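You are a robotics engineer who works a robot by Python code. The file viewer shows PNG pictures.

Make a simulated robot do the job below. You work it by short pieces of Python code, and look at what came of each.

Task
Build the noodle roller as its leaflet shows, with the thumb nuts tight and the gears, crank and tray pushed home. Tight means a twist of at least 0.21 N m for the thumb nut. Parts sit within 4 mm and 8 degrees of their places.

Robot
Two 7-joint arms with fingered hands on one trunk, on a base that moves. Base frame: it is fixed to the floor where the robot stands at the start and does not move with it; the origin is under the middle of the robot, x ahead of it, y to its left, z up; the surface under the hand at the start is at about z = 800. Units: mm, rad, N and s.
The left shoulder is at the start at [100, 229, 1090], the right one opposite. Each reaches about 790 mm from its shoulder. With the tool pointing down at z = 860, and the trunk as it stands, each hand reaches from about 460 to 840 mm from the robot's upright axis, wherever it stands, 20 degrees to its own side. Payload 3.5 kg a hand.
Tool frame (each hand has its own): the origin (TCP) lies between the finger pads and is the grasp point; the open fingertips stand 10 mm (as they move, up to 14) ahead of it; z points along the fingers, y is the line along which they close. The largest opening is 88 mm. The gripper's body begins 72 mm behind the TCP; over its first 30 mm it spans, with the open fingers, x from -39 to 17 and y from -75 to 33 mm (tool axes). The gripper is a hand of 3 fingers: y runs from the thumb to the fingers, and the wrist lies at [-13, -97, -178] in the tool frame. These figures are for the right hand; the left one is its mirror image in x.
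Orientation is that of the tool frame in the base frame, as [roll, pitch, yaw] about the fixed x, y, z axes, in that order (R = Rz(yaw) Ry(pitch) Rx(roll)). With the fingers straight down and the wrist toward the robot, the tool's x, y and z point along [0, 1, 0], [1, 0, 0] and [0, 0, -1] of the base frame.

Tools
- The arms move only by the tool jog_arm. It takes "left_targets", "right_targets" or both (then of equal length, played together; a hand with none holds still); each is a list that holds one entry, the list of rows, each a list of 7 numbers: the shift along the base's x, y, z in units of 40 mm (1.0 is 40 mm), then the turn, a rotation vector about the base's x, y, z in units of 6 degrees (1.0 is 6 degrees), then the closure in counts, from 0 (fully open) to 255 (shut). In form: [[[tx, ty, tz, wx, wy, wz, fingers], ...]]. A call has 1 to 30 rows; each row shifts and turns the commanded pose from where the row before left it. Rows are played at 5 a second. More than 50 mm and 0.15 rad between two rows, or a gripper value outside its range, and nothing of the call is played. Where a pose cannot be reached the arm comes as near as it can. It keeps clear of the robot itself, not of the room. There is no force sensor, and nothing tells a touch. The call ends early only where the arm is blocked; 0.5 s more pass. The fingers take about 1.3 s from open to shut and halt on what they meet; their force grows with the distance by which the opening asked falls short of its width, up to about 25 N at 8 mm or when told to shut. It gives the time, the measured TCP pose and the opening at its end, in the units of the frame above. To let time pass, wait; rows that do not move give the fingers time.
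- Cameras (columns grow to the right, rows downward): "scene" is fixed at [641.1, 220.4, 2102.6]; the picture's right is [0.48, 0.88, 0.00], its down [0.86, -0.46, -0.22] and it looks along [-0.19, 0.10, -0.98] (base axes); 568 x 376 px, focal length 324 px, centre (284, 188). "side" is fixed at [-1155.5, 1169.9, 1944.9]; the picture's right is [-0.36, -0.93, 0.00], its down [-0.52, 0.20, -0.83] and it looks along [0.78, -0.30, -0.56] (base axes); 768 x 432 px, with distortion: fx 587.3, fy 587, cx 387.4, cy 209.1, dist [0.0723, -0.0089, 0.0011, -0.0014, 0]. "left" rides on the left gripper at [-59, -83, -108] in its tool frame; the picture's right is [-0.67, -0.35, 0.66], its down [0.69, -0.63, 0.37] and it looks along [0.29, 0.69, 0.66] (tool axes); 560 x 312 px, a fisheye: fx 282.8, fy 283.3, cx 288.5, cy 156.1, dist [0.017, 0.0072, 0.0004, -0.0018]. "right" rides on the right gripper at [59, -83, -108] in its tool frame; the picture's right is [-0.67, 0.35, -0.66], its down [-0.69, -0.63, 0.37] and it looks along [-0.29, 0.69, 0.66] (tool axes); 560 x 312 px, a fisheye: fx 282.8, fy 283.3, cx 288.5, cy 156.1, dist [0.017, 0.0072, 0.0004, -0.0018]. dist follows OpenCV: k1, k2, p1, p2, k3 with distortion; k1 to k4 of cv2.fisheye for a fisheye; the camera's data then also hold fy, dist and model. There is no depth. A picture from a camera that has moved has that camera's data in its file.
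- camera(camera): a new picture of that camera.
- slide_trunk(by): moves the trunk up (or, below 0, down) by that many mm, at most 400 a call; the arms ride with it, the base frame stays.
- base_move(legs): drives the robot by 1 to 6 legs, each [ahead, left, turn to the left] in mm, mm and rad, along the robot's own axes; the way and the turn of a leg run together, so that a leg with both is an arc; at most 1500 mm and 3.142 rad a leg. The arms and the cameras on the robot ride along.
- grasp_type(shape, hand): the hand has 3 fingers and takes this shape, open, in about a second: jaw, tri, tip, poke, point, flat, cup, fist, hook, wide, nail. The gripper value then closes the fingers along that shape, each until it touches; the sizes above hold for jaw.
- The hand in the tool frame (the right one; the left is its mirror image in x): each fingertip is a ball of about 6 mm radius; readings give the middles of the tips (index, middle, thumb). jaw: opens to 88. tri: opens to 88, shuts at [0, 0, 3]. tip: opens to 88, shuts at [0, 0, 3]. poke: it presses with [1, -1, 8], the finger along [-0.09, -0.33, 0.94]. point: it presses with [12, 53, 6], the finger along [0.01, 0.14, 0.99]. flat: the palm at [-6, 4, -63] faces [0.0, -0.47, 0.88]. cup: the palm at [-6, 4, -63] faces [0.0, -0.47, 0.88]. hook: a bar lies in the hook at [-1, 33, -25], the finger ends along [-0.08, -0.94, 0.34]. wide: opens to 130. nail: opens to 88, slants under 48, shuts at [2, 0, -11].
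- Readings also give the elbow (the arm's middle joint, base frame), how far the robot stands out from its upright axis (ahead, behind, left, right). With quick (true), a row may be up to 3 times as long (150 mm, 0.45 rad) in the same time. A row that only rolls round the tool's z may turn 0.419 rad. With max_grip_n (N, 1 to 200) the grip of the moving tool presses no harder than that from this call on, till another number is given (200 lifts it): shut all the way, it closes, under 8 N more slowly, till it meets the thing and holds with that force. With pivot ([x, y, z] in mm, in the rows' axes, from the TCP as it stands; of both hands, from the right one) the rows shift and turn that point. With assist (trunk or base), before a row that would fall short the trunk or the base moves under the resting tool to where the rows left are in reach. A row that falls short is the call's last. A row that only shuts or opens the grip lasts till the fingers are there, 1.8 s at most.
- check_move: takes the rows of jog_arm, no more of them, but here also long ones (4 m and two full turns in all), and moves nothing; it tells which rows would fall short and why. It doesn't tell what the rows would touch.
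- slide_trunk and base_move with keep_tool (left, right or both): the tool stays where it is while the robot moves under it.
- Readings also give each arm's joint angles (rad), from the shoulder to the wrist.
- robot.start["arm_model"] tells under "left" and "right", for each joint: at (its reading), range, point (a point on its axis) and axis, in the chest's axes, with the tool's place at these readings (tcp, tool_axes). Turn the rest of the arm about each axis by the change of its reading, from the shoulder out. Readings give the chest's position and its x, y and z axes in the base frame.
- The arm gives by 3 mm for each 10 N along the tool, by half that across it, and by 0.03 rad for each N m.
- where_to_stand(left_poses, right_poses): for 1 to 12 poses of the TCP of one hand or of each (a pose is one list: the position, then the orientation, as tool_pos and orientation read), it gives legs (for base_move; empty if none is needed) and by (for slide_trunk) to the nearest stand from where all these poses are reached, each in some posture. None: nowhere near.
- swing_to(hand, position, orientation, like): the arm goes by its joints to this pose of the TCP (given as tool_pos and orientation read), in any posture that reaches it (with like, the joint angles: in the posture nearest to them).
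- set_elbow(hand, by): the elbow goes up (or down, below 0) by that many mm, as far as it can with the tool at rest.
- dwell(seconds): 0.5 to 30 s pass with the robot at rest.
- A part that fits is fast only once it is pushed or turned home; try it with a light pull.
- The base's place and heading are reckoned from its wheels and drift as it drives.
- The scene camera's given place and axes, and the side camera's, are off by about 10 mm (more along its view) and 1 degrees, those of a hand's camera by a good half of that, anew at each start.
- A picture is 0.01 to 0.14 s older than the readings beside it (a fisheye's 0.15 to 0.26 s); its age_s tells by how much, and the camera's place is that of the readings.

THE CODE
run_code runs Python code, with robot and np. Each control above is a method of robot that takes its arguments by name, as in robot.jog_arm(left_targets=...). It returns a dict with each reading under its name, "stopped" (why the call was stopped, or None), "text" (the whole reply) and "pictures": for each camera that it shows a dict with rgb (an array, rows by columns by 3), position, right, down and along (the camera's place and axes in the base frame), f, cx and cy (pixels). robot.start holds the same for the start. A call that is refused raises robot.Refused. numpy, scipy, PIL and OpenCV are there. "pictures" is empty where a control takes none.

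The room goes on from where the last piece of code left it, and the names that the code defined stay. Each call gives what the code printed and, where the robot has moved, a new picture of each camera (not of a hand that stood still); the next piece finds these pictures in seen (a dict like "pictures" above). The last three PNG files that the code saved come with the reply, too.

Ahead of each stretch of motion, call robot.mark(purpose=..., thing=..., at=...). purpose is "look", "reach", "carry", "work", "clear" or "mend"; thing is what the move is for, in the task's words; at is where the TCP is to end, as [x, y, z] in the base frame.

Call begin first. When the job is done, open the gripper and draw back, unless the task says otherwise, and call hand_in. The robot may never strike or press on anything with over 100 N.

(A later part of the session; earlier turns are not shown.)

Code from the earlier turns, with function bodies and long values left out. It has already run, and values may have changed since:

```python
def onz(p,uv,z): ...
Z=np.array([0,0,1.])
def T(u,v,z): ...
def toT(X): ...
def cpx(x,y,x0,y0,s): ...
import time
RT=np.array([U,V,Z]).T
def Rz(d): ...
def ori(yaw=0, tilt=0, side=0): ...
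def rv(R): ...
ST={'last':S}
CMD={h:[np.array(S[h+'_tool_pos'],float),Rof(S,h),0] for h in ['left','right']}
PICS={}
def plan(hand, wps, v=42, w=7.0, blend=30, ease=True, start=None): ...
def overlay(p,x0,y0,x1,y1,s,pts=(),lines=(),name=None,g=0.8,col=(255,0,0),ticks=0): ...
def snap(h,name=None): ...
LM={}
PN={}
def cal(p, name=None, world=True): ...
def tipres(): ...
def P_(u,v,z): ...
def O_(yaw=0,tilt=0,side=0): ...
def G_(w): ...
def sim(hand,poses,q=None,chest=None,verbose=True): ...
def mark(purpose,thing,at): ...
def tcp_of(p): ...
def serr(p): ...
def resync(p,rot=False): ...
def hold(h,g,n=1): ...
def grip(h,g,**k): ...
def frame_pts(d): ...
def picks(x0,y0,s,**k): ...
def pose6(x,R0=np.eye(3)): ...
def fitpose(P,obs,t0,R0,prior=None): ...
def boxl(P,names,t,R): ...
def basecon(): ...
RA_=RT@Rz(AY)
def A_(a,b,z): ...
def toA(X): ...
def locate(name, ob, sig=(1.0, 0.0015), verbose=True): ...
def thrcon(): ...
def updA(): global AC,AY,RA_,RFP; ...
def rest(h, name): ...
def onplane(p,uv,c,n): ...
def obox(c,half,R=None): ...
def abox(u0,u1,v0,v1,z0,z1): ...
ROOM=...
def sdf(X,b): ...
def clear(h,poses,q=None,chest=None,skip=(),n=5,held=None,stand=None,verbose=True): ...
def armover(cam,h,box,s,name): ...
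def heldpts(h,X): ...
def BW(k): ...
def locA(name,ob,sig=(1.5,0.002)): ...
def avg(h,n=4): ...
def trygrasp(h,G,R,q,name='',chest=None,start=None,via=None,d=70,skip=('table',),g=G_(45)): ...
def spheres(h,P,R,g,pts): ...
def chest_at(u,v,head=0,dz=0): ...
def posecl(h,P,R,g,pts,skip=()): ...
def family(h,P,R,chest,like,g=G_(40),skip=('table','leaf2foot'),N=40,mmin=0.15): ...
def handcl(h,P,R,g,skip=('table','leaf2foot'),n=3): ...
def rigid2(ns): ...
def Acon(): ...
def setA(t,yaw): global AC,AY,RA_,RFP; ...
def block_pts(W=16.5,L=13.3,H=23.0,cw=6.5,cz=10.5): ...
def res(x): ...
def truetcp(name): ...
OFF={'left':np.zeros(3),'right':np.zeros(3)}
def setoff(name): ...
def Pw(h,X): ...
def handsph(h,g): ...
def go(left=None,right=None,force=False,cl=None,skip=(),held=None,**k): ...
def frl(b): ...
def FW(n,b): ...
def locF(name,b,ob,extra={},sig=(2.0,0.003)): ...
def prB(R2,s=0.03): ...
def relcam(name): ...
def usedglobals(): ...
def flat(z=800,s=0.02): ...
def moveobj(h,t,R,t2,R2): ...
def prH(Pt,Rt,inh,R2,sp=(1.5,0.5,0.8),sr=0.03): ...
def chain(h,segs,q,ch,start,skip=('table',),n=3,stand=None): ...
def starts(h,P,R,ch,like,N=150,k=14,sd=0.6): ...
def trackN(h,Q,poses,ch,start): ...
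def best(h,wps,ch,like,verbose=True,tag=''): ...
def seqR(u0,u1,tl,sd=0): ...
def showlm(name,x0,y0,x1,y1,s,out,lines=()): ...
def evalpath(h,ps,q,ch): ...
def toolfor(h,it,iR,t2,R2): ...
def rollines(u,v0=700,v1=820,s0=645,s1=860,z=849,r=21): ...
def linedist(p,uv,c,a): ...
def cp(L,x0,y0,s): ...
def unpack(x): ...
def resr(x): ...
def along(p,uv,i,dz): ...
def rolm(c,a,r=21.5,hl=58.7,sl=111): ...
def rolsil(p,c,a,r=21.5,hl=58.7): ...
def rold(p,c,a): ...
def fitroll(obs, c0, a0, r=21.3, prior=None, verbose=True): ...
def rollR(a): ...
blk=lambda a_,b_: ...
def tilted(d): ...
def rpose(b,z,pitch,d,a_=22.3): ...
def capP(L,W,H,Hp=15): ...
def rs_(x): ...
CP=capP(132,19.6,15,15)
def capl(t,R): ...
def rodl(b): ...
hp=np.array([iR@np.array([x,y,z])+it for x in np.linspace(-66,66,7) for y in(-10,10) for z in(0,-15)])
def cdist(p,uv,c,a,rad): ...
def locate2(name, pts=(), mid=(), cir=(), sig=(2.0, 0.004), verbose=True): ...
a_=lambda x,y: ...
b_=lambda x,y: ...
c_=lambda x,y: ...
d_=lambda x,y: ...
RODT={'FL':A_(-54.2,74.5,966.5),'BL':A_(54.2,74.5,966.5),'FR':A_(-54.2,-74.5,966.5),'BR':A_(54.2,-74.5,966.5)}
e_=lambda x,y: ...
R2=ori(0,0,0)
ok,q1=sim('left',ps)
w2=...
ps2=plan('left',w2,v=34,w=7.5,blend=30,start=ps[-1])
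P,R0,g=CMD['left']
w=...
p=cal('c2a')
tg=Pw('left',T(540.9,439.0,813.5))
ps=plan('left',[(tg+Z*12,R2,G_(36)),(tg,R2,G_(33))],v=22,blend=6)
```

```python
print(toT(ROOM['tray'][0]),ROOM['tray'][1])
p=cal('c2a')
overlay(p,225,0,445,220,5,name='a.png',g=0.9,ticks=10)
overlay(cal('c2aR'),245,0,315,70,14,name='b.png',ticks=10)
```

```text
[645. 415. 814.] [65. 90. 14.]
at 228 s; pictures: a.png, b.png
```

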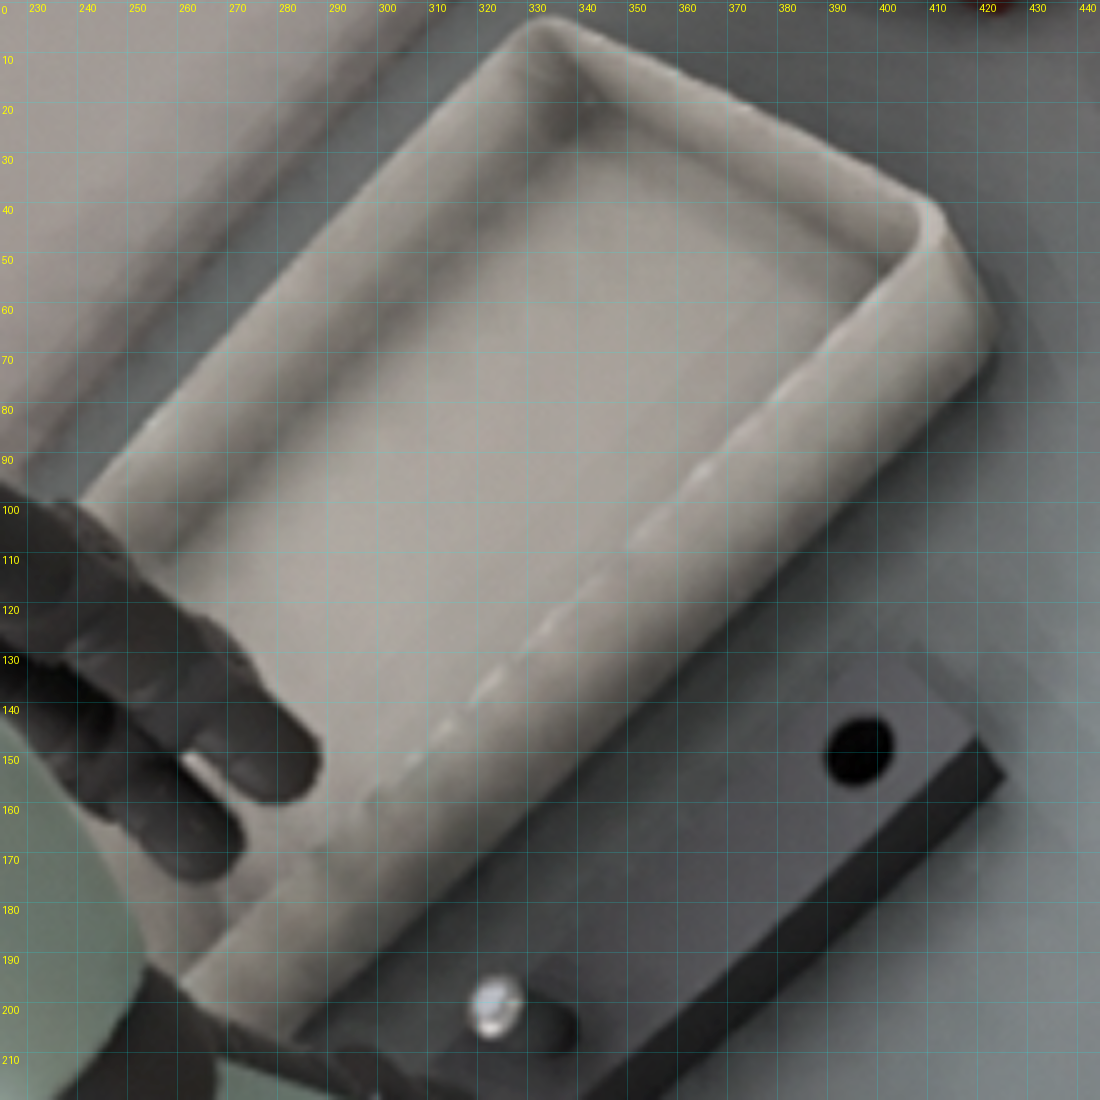

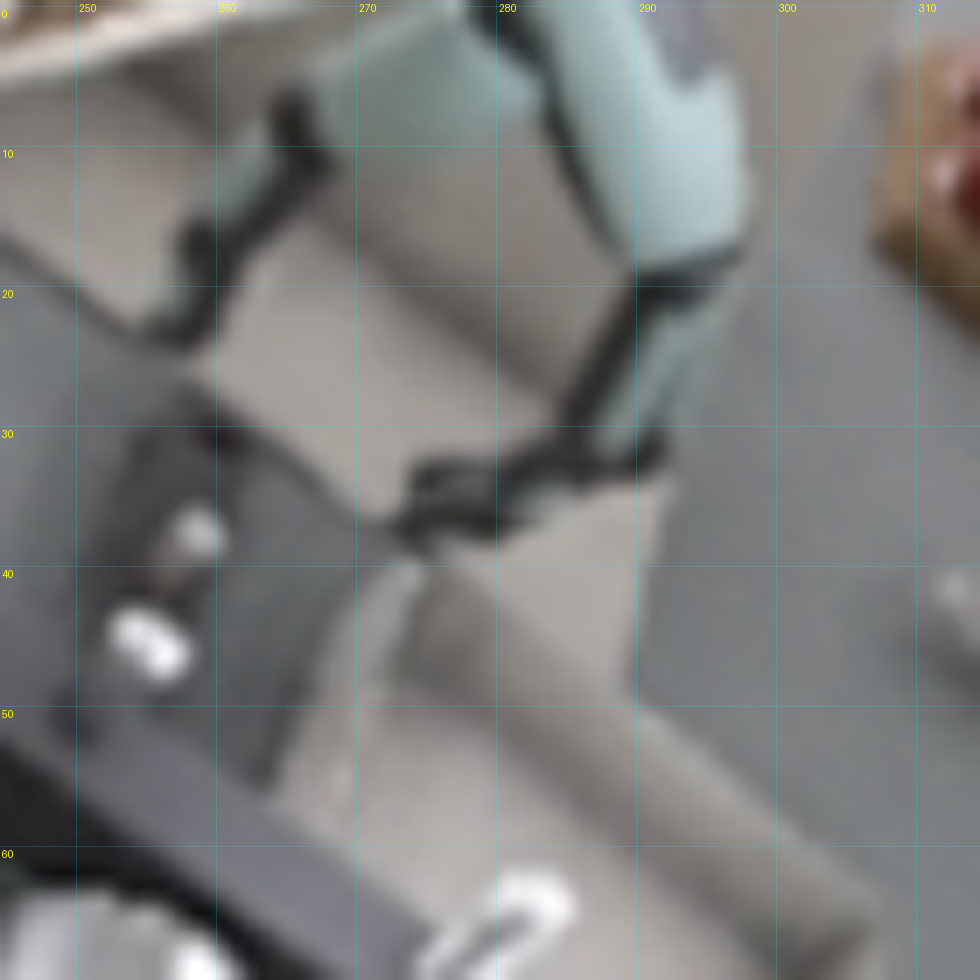

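```python
p=cal('c2a');f_=lambda x,y:np.array(cpx(x,y,225,0,5))
for xy in[(980,378),(800,540),(550,775),(300,1022)]: print('bottom',toT(onz(p,f_(*xy),799.5)).round(1).ravel())
for z in(824,828):
  print(z,[toT(onz(p,f_(*xy),z)).round(1).ravel()[:2] for xy in[(925,258),(705,475),(420,765),(195,975),(930,197),(560,15),(525,22),(85,492)]])
pr=cal('c2aR');g_=lambda x,y:np.array(cpx(x,y,245,0,14));Pt,Rt=truetcp('c2a')
for xy in[(400,535),(500,545),(580,500),(668,470),(700,370),(745,250),(145,335),(180,230),(280,100)]:
    X=onplane(pr,g_(*xy),Pt-Rt[:,0]*5,Rt[:,0]);print(xy,(Rt.T@(np.ravel(X)-Pt)).round(1))
```

```text
bottom [581.2 329.3 799.5]
bottom [584.3 366.9 799.5]
bottom [586.3 420.5 799.5]
bottom [585.3 480.1 799.5]
824 [array([583.4, 326.7]), array([584.6, 371.4]), array([584.5, 429.9]), array([586.8, 479.9]), array([591.1, 317.8]), array([703.9, 316.1]), array([712.5, 320.8]), array([716., 460.])]
828 [array([579.6, 328.2]), array([580.8, 371.7]), array([580.6, 428.6]), array([582.9, 477.3]), array([587. , 319.6]), array([696.7, 318. ]), array([705.1, 322.5]), array([708.5, 457.9])]
(400, 535) [-5.  24.8  4.8]
(500, 545) [-5.  38.6 -6.1]
(580, 500) [ -5.   42.4 -23. ]
(668, 470) [ -5.   49.  -38.4]
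(700, 370) [ -5.   39.5 -57. ]
(745, 250) [ -5.   29.3 -79.3]
(145, 335) [ -5.  -32.6   3.8]
(180, 230) [ -5.  -40.6 -16.6]
(280, 100) [ -5.  -43.5 -47.3]
at 228 s; pictures: none, as the robot has not moved
```

```python
ROOM['tray']=abox(584,714,316,500,800,825)
tg=Pw('left',T(540.6,439.0,813.5))
ps=plan('left',[(tg+Z*14,R2,G_(33)),(tg,R2,G_(32))],v=20,blend=6)
go(left=ps,max_grip_n=11,cl=1)
time.sleep(0.4)
grip('left',255,max_grip_n=11)
mark('carry','cap',A_(0,-74.5,945))
ps=plan('left',[(tg+Z*25,R2,255)],v=12)
go(left=ps)
pL=rest('left','c2c');print(ST['last']['left_fingertips'])
p=cal('c2c')
overlay(p,335,75,415,145,12,name='a.png',g=0.55,ticks=10)
overlay(p,200,160,300,280,8,name='b.png',g=0.55,ticks=10)
```

```text
left ok rows 4 min margin 1.00 j4 row 0 err 0.0 camgap 102 max dq 0.05 elbow zmin 1027 end elb [ 178.  558. 1027.] q [ 0.63  0.82 -0.61  1.41  0.93 -1.09  0.87]
  clear: [('table', (3, 'fing', 3)), ('tray', (5, 'fing', 3)), ('leaflet', (41, 'palm', 3)), ('ring', (70, 'wrist', 3))]
t 229.4 stopped None base [-73.6, 111.6, 0.324] chest [-75.2, 111.8, 1197.9]
left T [538.5 438.4 813. ] err [-1.8 -3.6  0.7] rot err [ 0.11 -0.02  0.1 ] w 30.0 elb [ 172.  560. 1027.] q [ 0.62  0.82 -0.61  1.43  0.92 -1.11  0.9 ]
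t 231.0 stopped None base [-73.6, 111.6, 0.324] chest [-75.3, 111.8, 1197.9]
left T [538.2 438.5 813. ] err [-2.1 -3.5  0.7] rot err [ 0.11 -0.09  0.1 ] w 15.2 elb [ 173.  559. 1030.] q [ 0.62  0.82 -0.61  1.43  0.92 -1.11  0.9 ]
[[-6.5, 12.8, 4.2], [8.9, 12.4, 3.3], [0.1, -15.2, 1.9]]
left ok rows 4 min margin 1.05 j4 row 3 err 0.0 camgap 102 max dq 0.02 elbow zmin 1029 end elb [ 179.  565. 1036.] q [ 0.64  0.85 -0.6   1.47  0.98 -1.16  0.9 ]
  clear: [('table', (8, 'fing', 0)), ('tray', (17, 'fing', 0)), ('leaflet', (41, 'palm', 0)), ('ring', (73, 'wrist', 0))]
t 232.2 stopped None base [-73.6, 111.6, 0.324] chest [-74.9, 112.0, 1197.9]
left T [540.1 437.6 837.8] err [-0.2 -4.4  0.5] rot err [ 0.11 -0.09  0.1 ] w 15.2 elb [ 176.  566. 1038.] q [ 0.64  0.85 -0.59  1.49  0.97 -1.18  0.92]
left settled [540.1 437.9 839. ] err [-0.4 -3.9  1.7] [ 0.16 -0.05  0.03]
[[-5.7, 13.0, 2.8], [8.9, 13.6, 2.8], [0.1, -15.2, 1.9]]
at 232 s; pictures: scene, left, side, a.png, b.png
```

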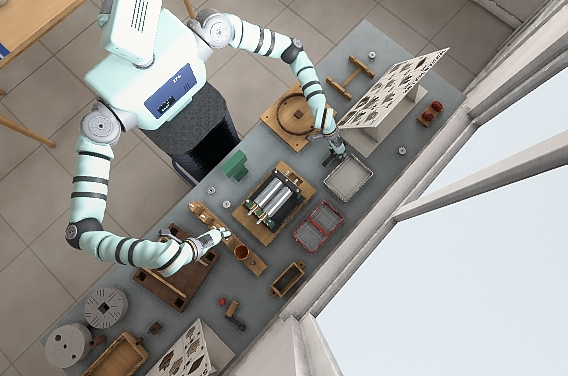

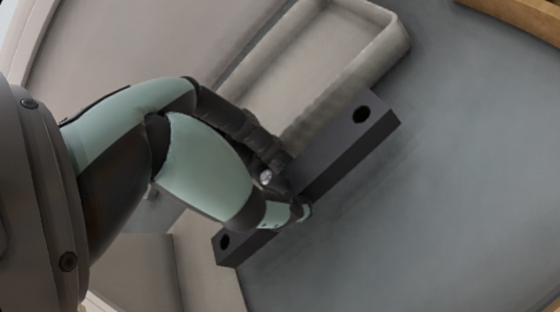

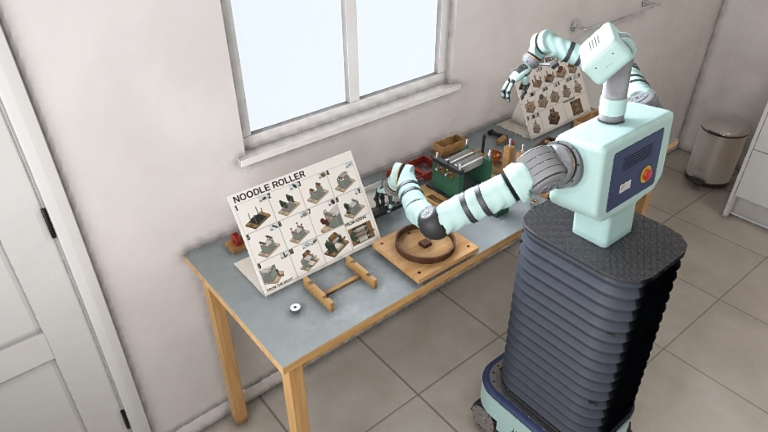

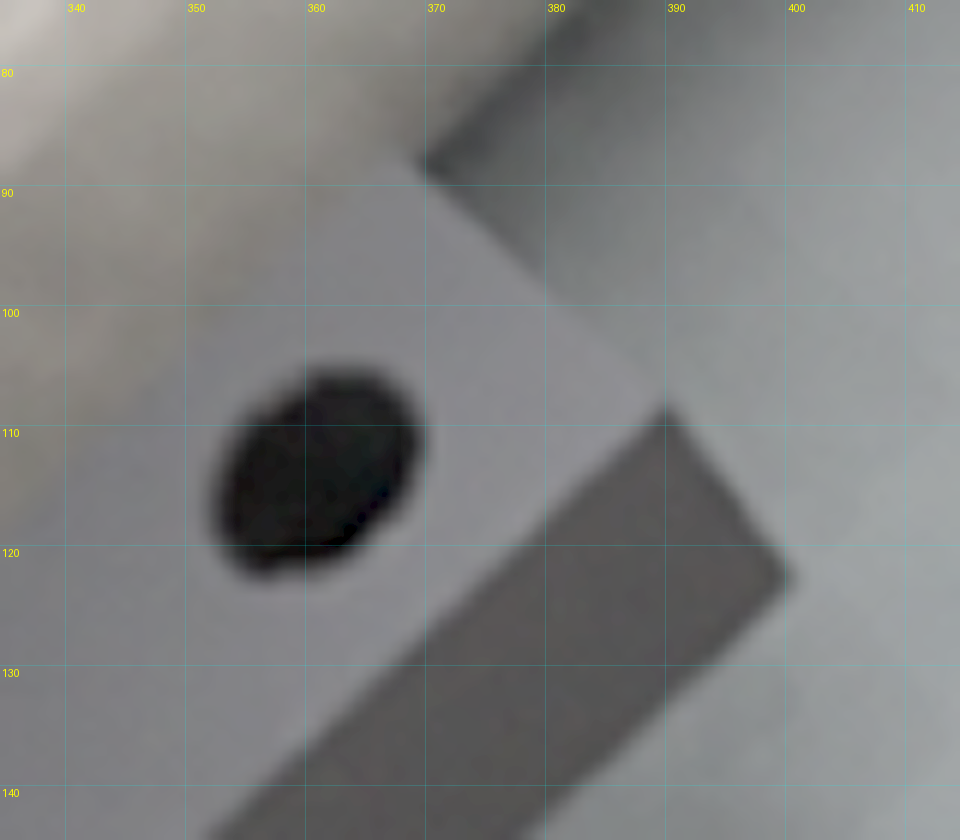

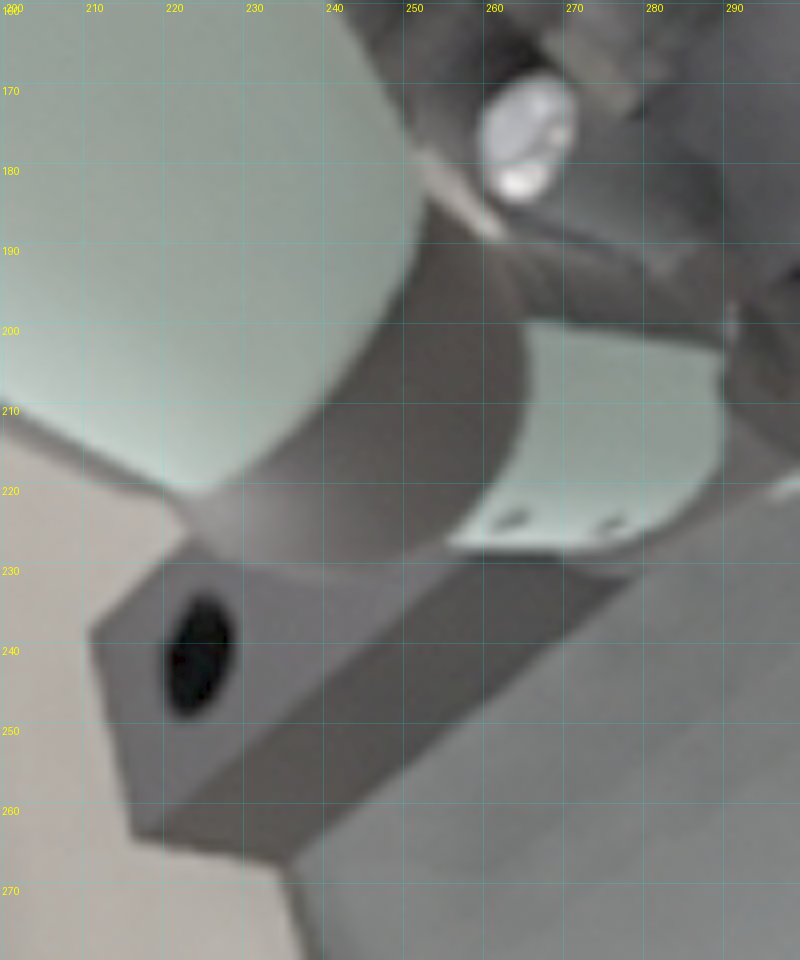

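```python
ROOM['capL']=obox(A_(0,74.5,938.5),[66,10,7.5]);ROOM['pinL']=obox(A_(0,74.5,953),[4,4,8])
obc={**picks(335,75,12,FR=(395,143),FL=(667,402),FLb=(797,578),hF=(318,473)),**picks(200,160,8,BR=(87,634),BL=(133,840),BLb=(280,868),hB=(200,655),pin=(523,128))}
Pt,Rt=truetcp('c2c')
t,R=fitpose(CP,{'c2c':obc},T(540,438,840),RT@Rz(90))
it=Rt.T@(t-Pt);iR=Rt.T@R;print(it.round(1))
OFF['left']=T(0.5,-3.8,0.8)
tp,tR=toolfor('left',it,iR,A_(0,-74.5,966.5+15+12),RA_@Rz(-0.5))
print(toT(tp),np.degrees(RT.T@rv(tR@ori(-90).T)))
w=[(Pw('left',T(538,432,890)),R2,255),(Pw('left',T(522,350,1030)),ori(-20),255),(Pw('left',T(495,150,1035)),ori(-75),255),(tp+T(0,12,24),tR,255),(tp,tR,255)]
ps=plan('left',w,v=34,blend=30);go(left=ps,cl=10,held=hp,skip=('tray',))
pL=rest('left','c2d');pR=snap('right','c2dR')
Pt,Rt=truetcp('c2d');t=Pt+Rt@it;R=Rt@iR;print(toA(t))
overlay(cal('c2d'),190,60,450,312,4,lines=capl(t,R)+rodl(-74.5),name='a.png',g=0.6)
overlay(cal('c2dR'),160,30,320,170,7,name='b.png',ticks=10)
```

```text
rms 0.35 max 0.91 t [540.5 437.  840.1] sd [0.3 0.1 0.3] [0.29 0.77 0.25]
[[ 0.019 -1.     0.003]
 [ 1.     0.019 -0.019]
 [ 0.018  0.003  1.   ]]
[-1.   0.4 -1. ]
[494.65292173  56.4533765  991.63967481] [-0.21648298  0.89429764  1.36111805]
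left ok rows 19 min margin 0.64 j2 row 18 err 0.0 camgap 86 max dq 0.13 elbow zmin 1043 end elb [ 307.  350. 1107.] q [ 1.27  0.24 -0.7   1.1   1.83 -1.61 -0.19]
  clear: [('rod-54-74', (12, 'held', 18)), ('rod54-74', (13, 'held', 18)), ('leaflet', (31, 'held', 1)), ('rollF2', (34, 'held', 18))]
t 236.9 stopped None base [-73.6, 111.6, 0.324] chest [-75.1, 110.9, 1198.9]
left T [494.4  51.6 992.8] err [-0.3 -4.8  1.2] rot err [ 0.   -0.04 -0.06] w 15.3 elb [ 306.  350. 1108.] q [ 1.27  0.23 -0.68  1.11  1.82 -1.62 -0.18]
left settled [495.3  52.8 993.2] err [ 0.7 -3.5  1.6] [-0.07 -0.23 -0.12]
[  0.19402894 -74.20921522 994.29002532]
at 237 s; pictures: scene, left, side, a.png, b.png
```

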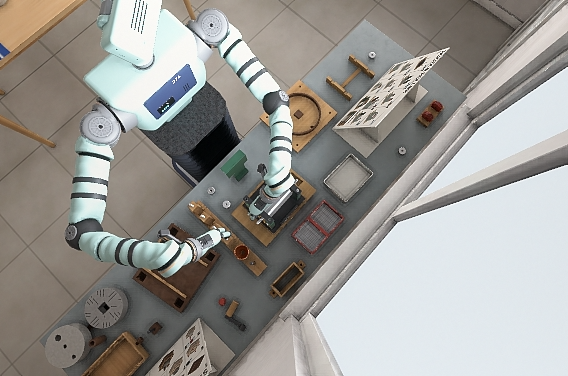

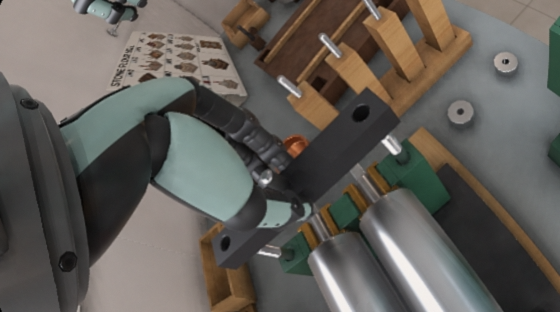

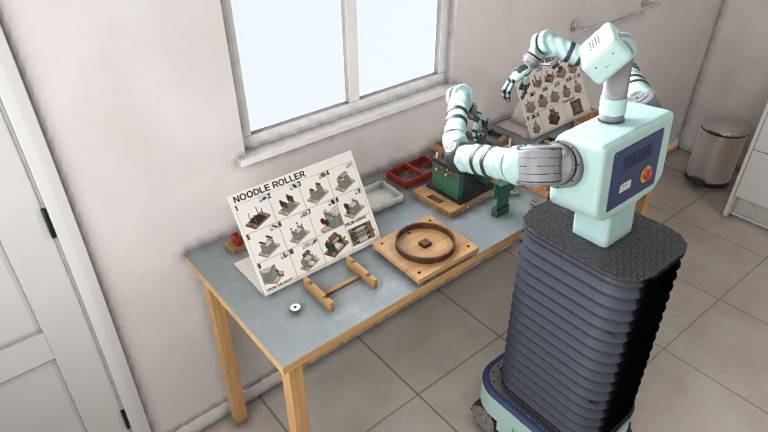

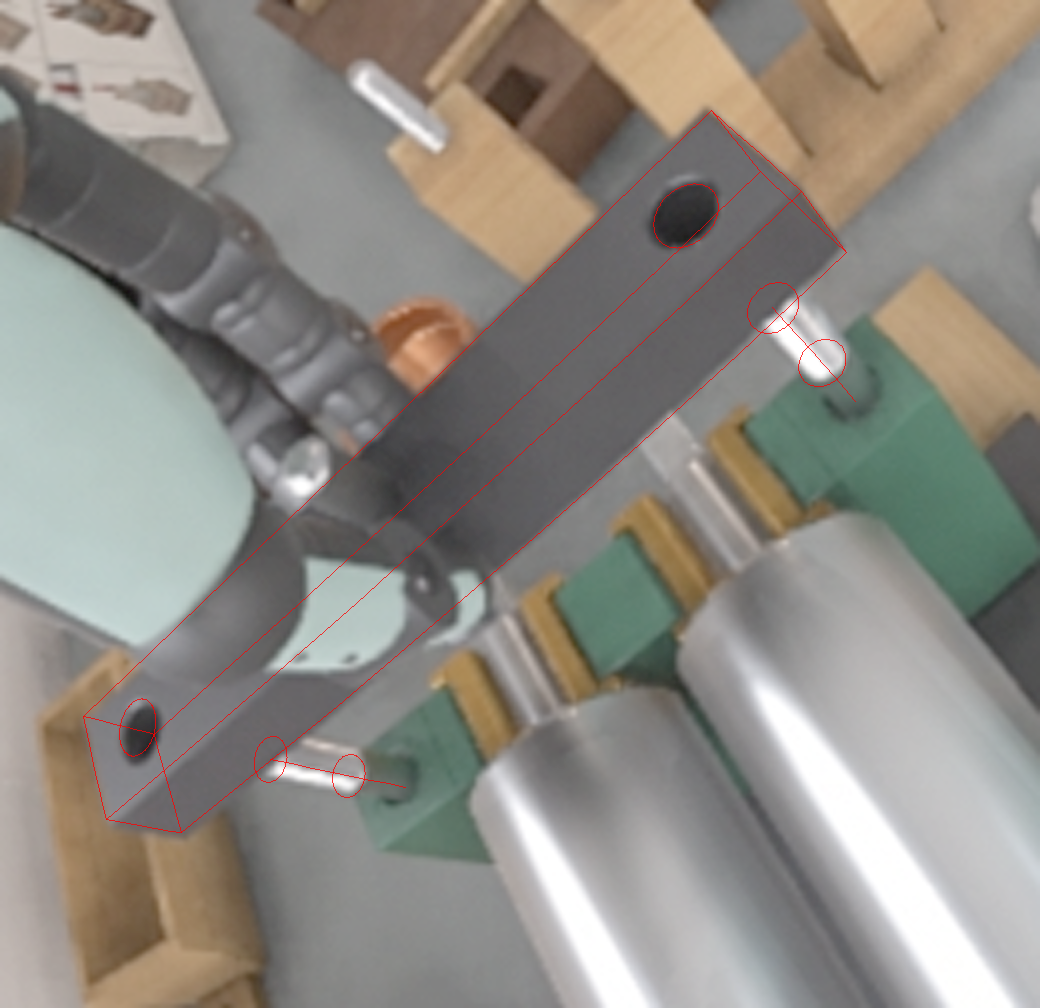

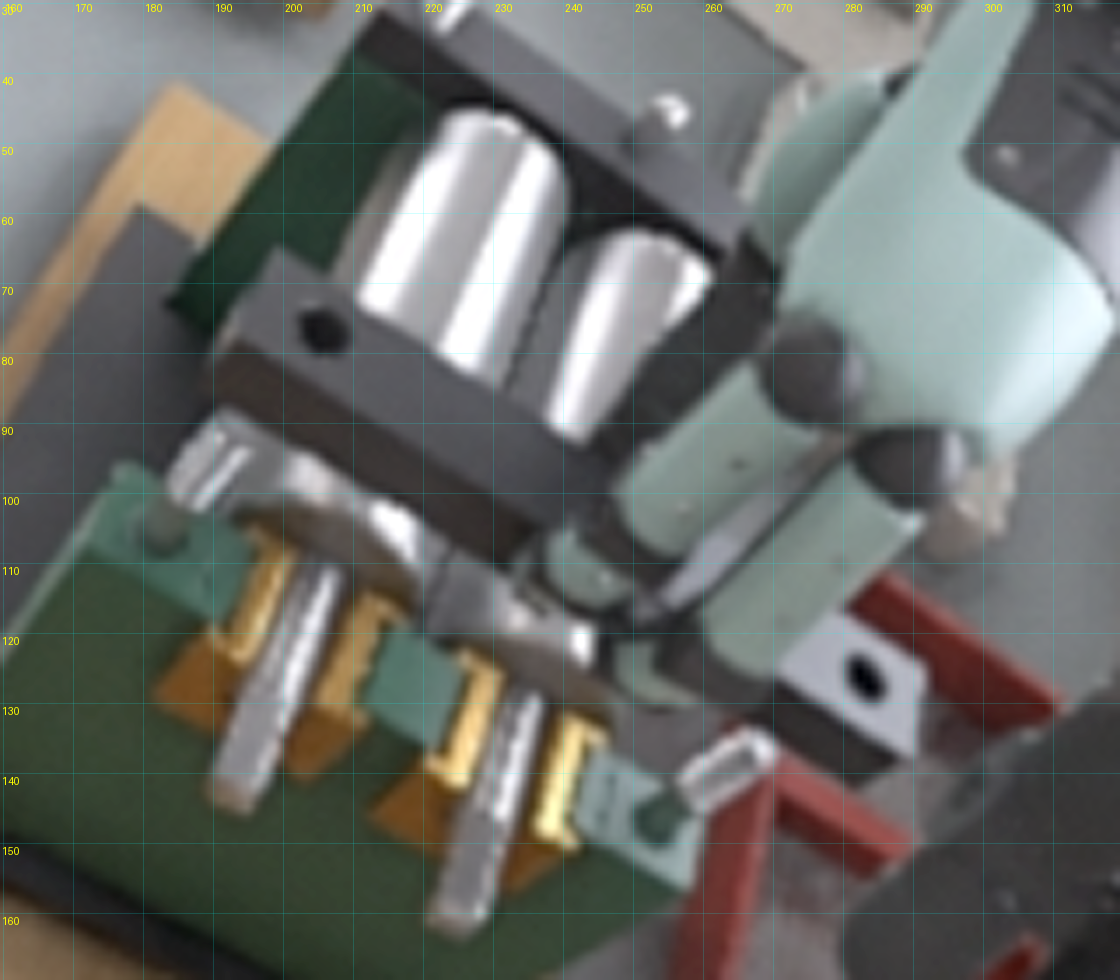

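```python
p=cal('c2d')
overlay(p,345,80,435,180,11,name='a.png',g=0.7,ticks=10)
overlay(p,200,220,310,300,10,name='b.png',g=0.7,ticks=10)
overlay(p,380,100,560,312,5,name='c.png',g=0.8,ticks=20)
```

```text
at 237 s; pictures: a.png, b.png, c.png
```

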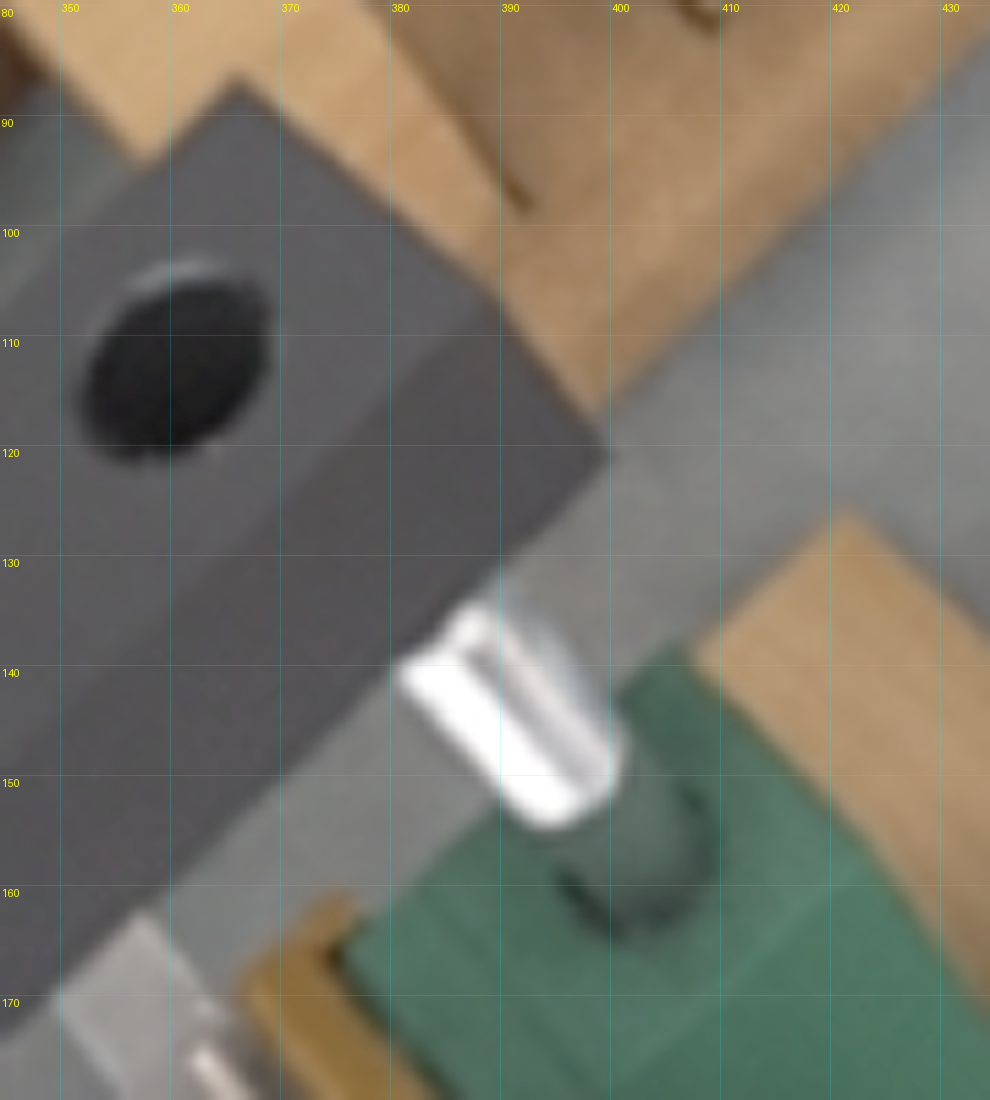

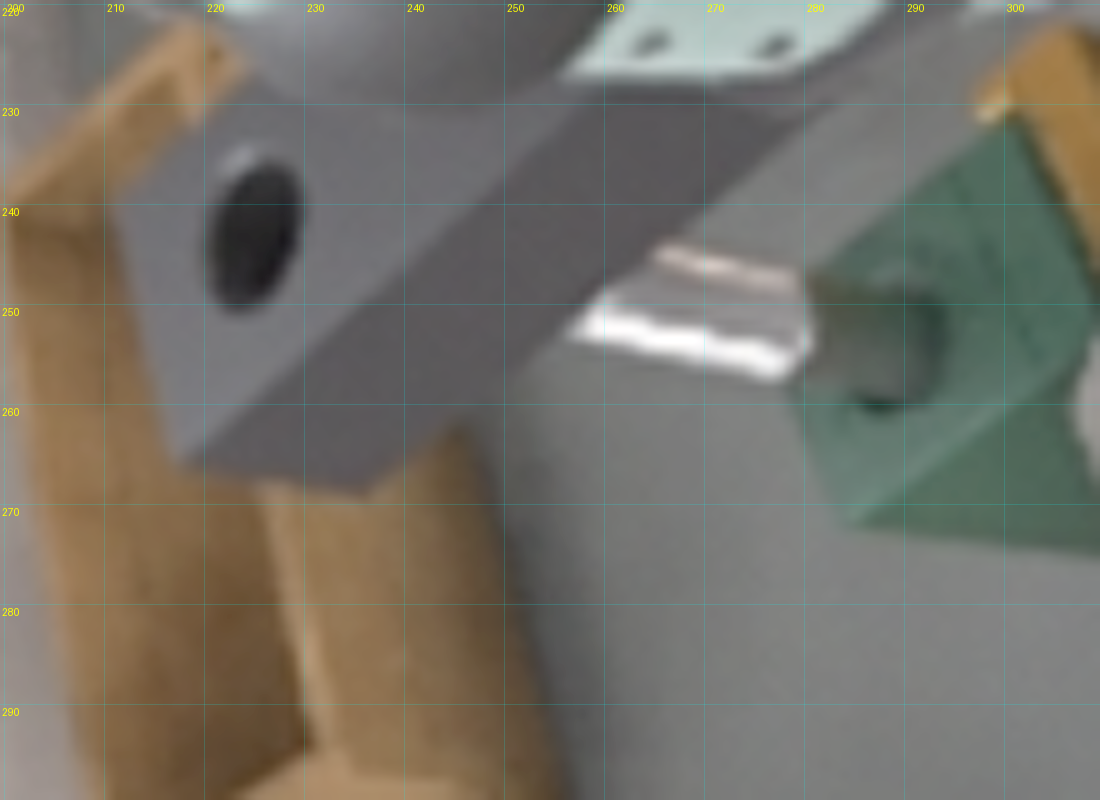

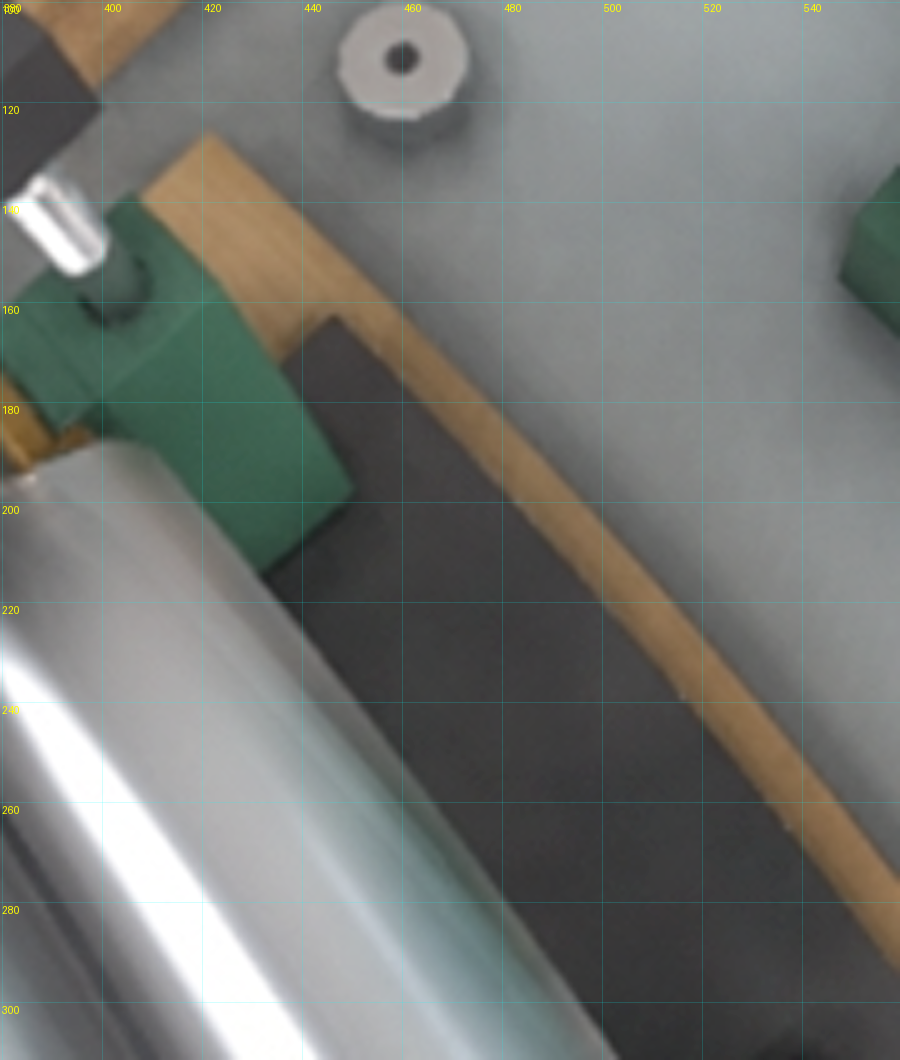

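```python
c_=lambda x,y:np.array(cpx(x,y,380,100,5));d_=lambda x,y:np.array(cpx(x,y,160,30,7))
rF=A_(-54.2,-74.5,950);rB=A_(54.2,-74.5,950)
locate2('c2d',pts=[(A_(-84,-94.6,832),c_(335,314),1),(A_(-95,-150,825.5),c_(212,130),.7),(LM['n1'],c_(402,57),.4),
  (FW('tFR',-74.5),a_(872,863),.5),(FW('tBR',-74.5),a_(678,640),.5),(FW('tFL',-74.5),b_(838,526),.5),(FW('bFR',-74.5),c_(355,491),.5)],
  mid=[(a_(530,595),a_(412,708),rF,Z),(a_(612,700),a_(500,798),rF,Z),(b_(680,243),b_(630,350),rB,Z),(b_(790,268),b_(765,383),rB,Z)],
  cir=[([a_(548,830),a_(610,795)],A_(-54.2,-74.5,947),Z,4),([b_(814,335)],A_(54.2,-74.5,947),Z,4)])
locate2('c2dR',pts=[(RODT['FR'],d_(233,428),.7),(RODT['BR'],d_(760,748),1),(A_(-84,94.6,832),d_(138,203),1),(A_(-95,150,825.5),d_(175,82),.7),(FW('bBR',74.5),d_(164,302),.5),(FW('tFR',-74.5),d_(122,460),.7),(FW('tBR',-74.5),d_(78,548),.7),(FW('tBL',-74.5),d_(690,890),.7)])
obc={**picks(345,80,11,FR=(240,73),FL=(492,290),FLb=(615,457),hF=(174,367)),**picks(200,220,10,BR=(110,198),BL=(172,467),BLb=(368,497),hB=(254,231))}
obr=picks(160,30,7,FL=(276,244),FR=(238,337),FRb=(203,385),BRb=(856,788),BR=(918,762),BL=(927,664),hF=(324,331),hB=(866,677))
for o in({'c2d':obc},{'c2d':obc,'c2dR':obr}):
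    t,R=fitpose(CP,o,t,R)
    print(toA(t),[toA(t+R@(CP[k]-[0,0,15])).round(1) for k in('hF','hB')],np.degrees(RA_.T@rv(R@RA_.T)).round(2))
overlay(cal('c2dR'),160,30,320,170,7,lines=capl(t,R)+rodl(-74.5),name='b.png')
```

```text
locate c2d [ 0.7  0.5 -0.7] [ 0.06  0.   -0.23] [-0.3  0.2 -0.3 -0.1  0.3  0.   0.4 -0.5  0.3  0.5  1.3  0.2  0.2 -0.1  0.2  0.1  0.2 -0.2  0.5  0.1  0.2]
locate c2dR [2.2 1.4 0.4] [ 0.    0.02 -0.06] [ 0.4 -0.2  0.2 -0.1  0.2 -0.1 -0.3 -0.3 -0.3  0.8 -0.1  0.6  0.2 -0.1 -0.7 -0. ]
rms 0.30 max 0.69 t [495.3  53.3 993.8] sd [0.2 0.4 0.5] [0.9  0.52 0.45]
[[ 1.    -0.018  0.002]
 [ 0.018  1.     0.01 ]
 [-0.002 -0.01   1.   ]]
[  1.11891234 -73.31388177 993.8459061 ] [array([-53.1, -73.7, 979. ]), array([ 55.3, -73.2, 978.7])] [-0.56  0.13  0.29]
rms 0.47 max 1.21 t [495.3  53.4 994. ] sd [0.1 0.1 0.2] [0.81 0.15 0.13]
[[ 1.    -0.018  0.002]
 [ 0.018  1.     0.003]
 [-0.002 -0.003  1.   ]]
[  1.14090342 -73.24544991 993.96569203] [array([-53.1, -73.6, 979.1]), array([ 55.3, -73. , 978.9])] [-0.19  0.09  0.31]
at 237 s; pictures: b.png
```

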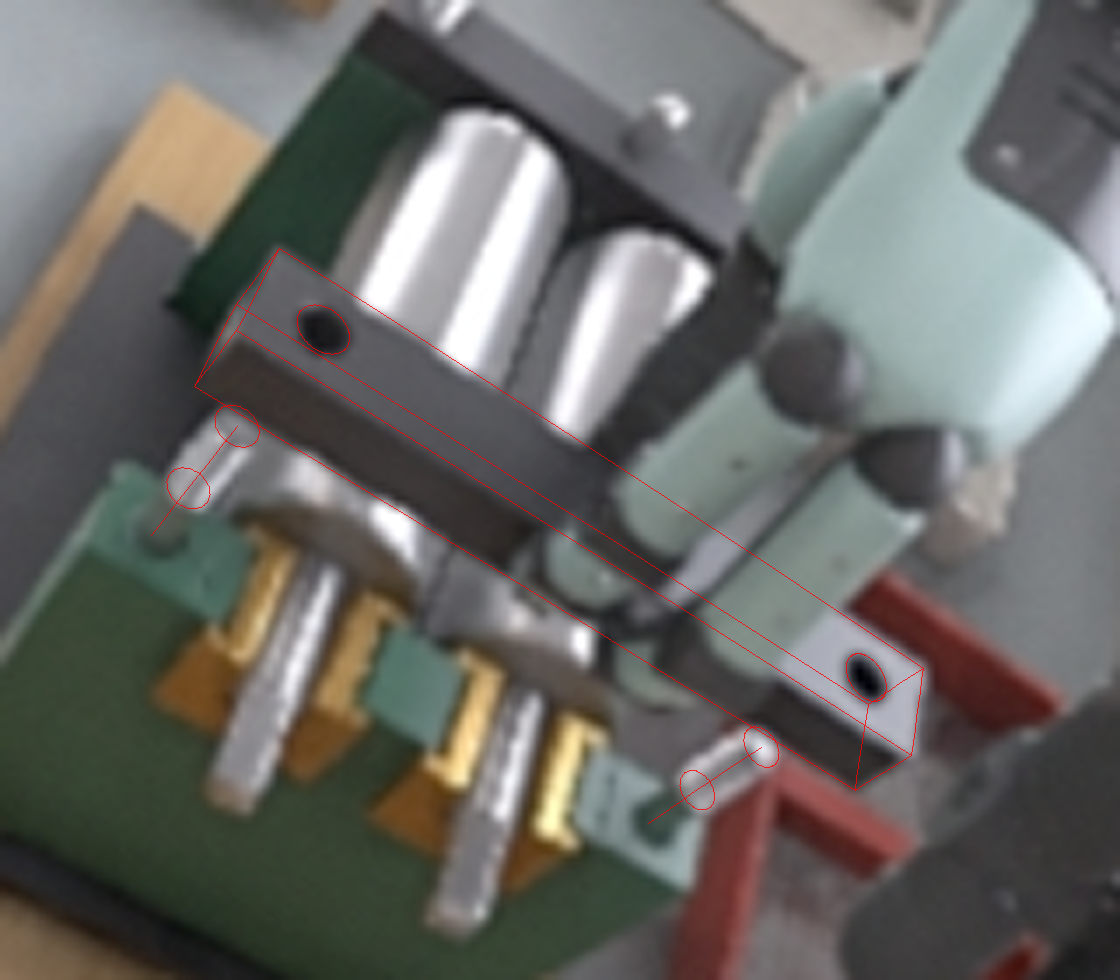

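```python
p1,R1=moveobj('left',t,R,A_(-0.2,-74.3,966.5+15+4),RA_)
ps=plan('left',[(p1,R1,255)],v=5,ease=False)+plan('left',[(p1-Z*12,R1,255)],v=4,ease=False,start=[p1,R1,255])
r=go(left=ps)
pL=snap('left','c2e');pR=snap('right','c2eR');PN['c2eR']=PN['c2dR']
ez=np.mean([r['left_tool_pos'][2],tcp_of(pL)[0][2]])-CMD['left'][0][2];print('ez',ez)
def darkc(p,x0,y0,x1,y1):
    g=p['rgb'][y0:y1,x0:x1].astype(float).mean(2);m=g<(g.min()+np.median(g))/2;yy,xx=np.nonzero(m);return np.array([xx.mean()+x0,yy.mean()+y0])
d1=darkc(pL,345,98,378,128)-darkc(PICS['c2d'],345,98,378,128);d2=darkc(pL,216,231,234,253)-darkc(PICS['c2d'],216,231,234,253);print(d1,d2)
if ez<3.2 and np.abs(np.r_[d1,d2]).max()<3.5:
    go(left=plan('left',[(p1-Z*39.5,R1,255)],v=6,ease=False))
    pL=rest('left','c2f');pR=snap('right','c2fR');PN['c2fR']=PN['c2dR']
overlay(pL,190,40,450,312,4,name='a.png',g=0.6)
overlay(cal(pR,'c2dR'),160,30,320,170,7,lines=capl(A_(0,-74.5,946),RA_)+rodl(-74.5),name='b.png')
```

```text
left ok rows 5 min margin 0.62 j2 row 4 err 0.0 camgap 86 max dq 0.02 elbow zmin 1096 end elb [ 302.  347. 1096.] q [ 1.24  0.22 -0.69  1.08  1.79 -1.59 -0.24]
  clear: [('rollF', (26, 'thumb', 4)), ('rollR', (26, 'thumb', 4)), ('rollF2', (27, 'thumb', 4)), ('rollR2', (28, 'fing', 4))]
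t 238.2 stopped None base [-73.6, 111.6, 0.324] chest [-75.0, 110.9, 1198.8]
left T [493.2  50.4 973.2] err [-0.1 -5.   2. ] rot err [-0.19  0.17  0.14] w 15.3 elb [ 301.  347. 1096.] q [ 1.24  0.22 -0.69  1.09  1.78 -1.59 -0.22]
ez 1.8043888091995086
[3.68732255 3.50222708] [-4.88349515 -1.7043339 ]
at 238 s; pictures: scene, left, side, a.png, b.png
```

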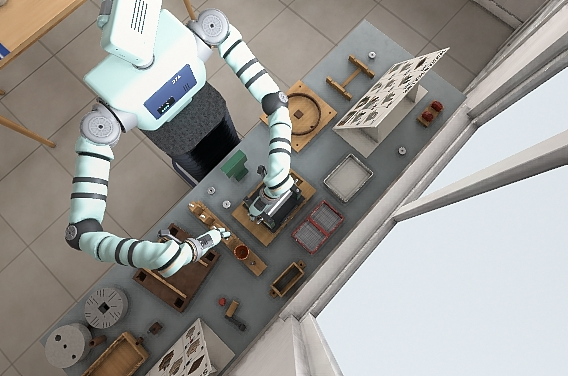

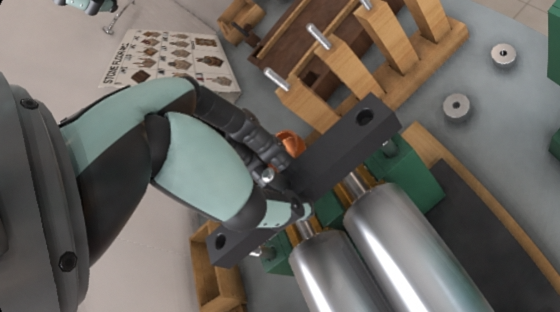

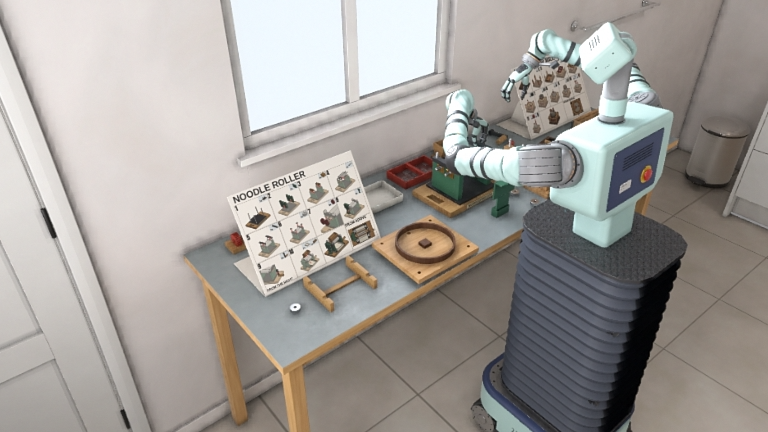

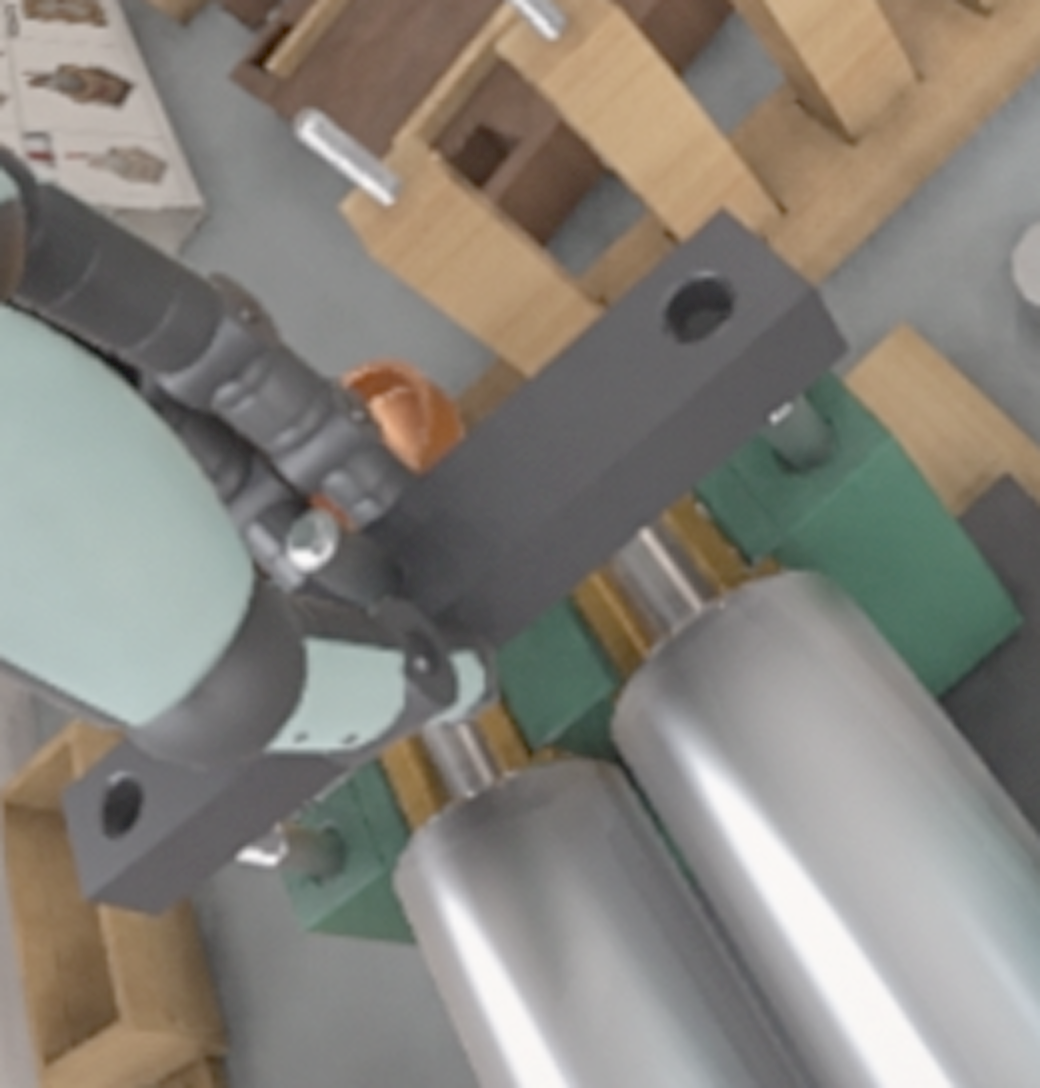

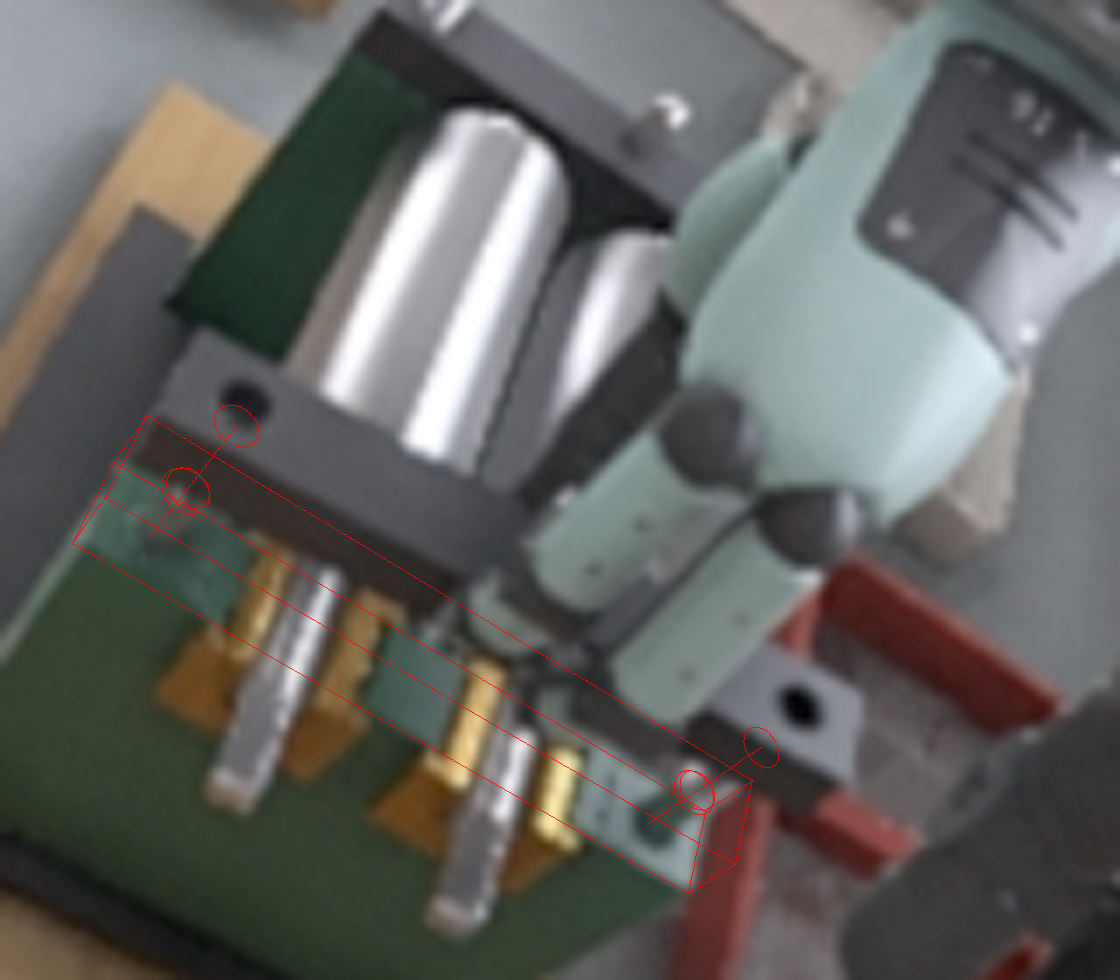

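```python
pL=rest('left','c2e');pR=snap('right','c2eR')
p=cal('c2e')
overlay(p,345,80,435,180,11,name='a.png',g=0.7,ticks=10)
overlay(p,195,220,305,300,10,name='b.png',g=0.7,ticks=10)
overlay(cal('c2eR'),165,70,295,170,8,name='c.png',ticks=10,g=0.65)
```

```text
left settled [494.5  50.5 972.8] err [ 1.1 -4.7  1.6] [-0.23  0.    0.14]
at 238 s; pictures: a.png, b.png, c.png
```

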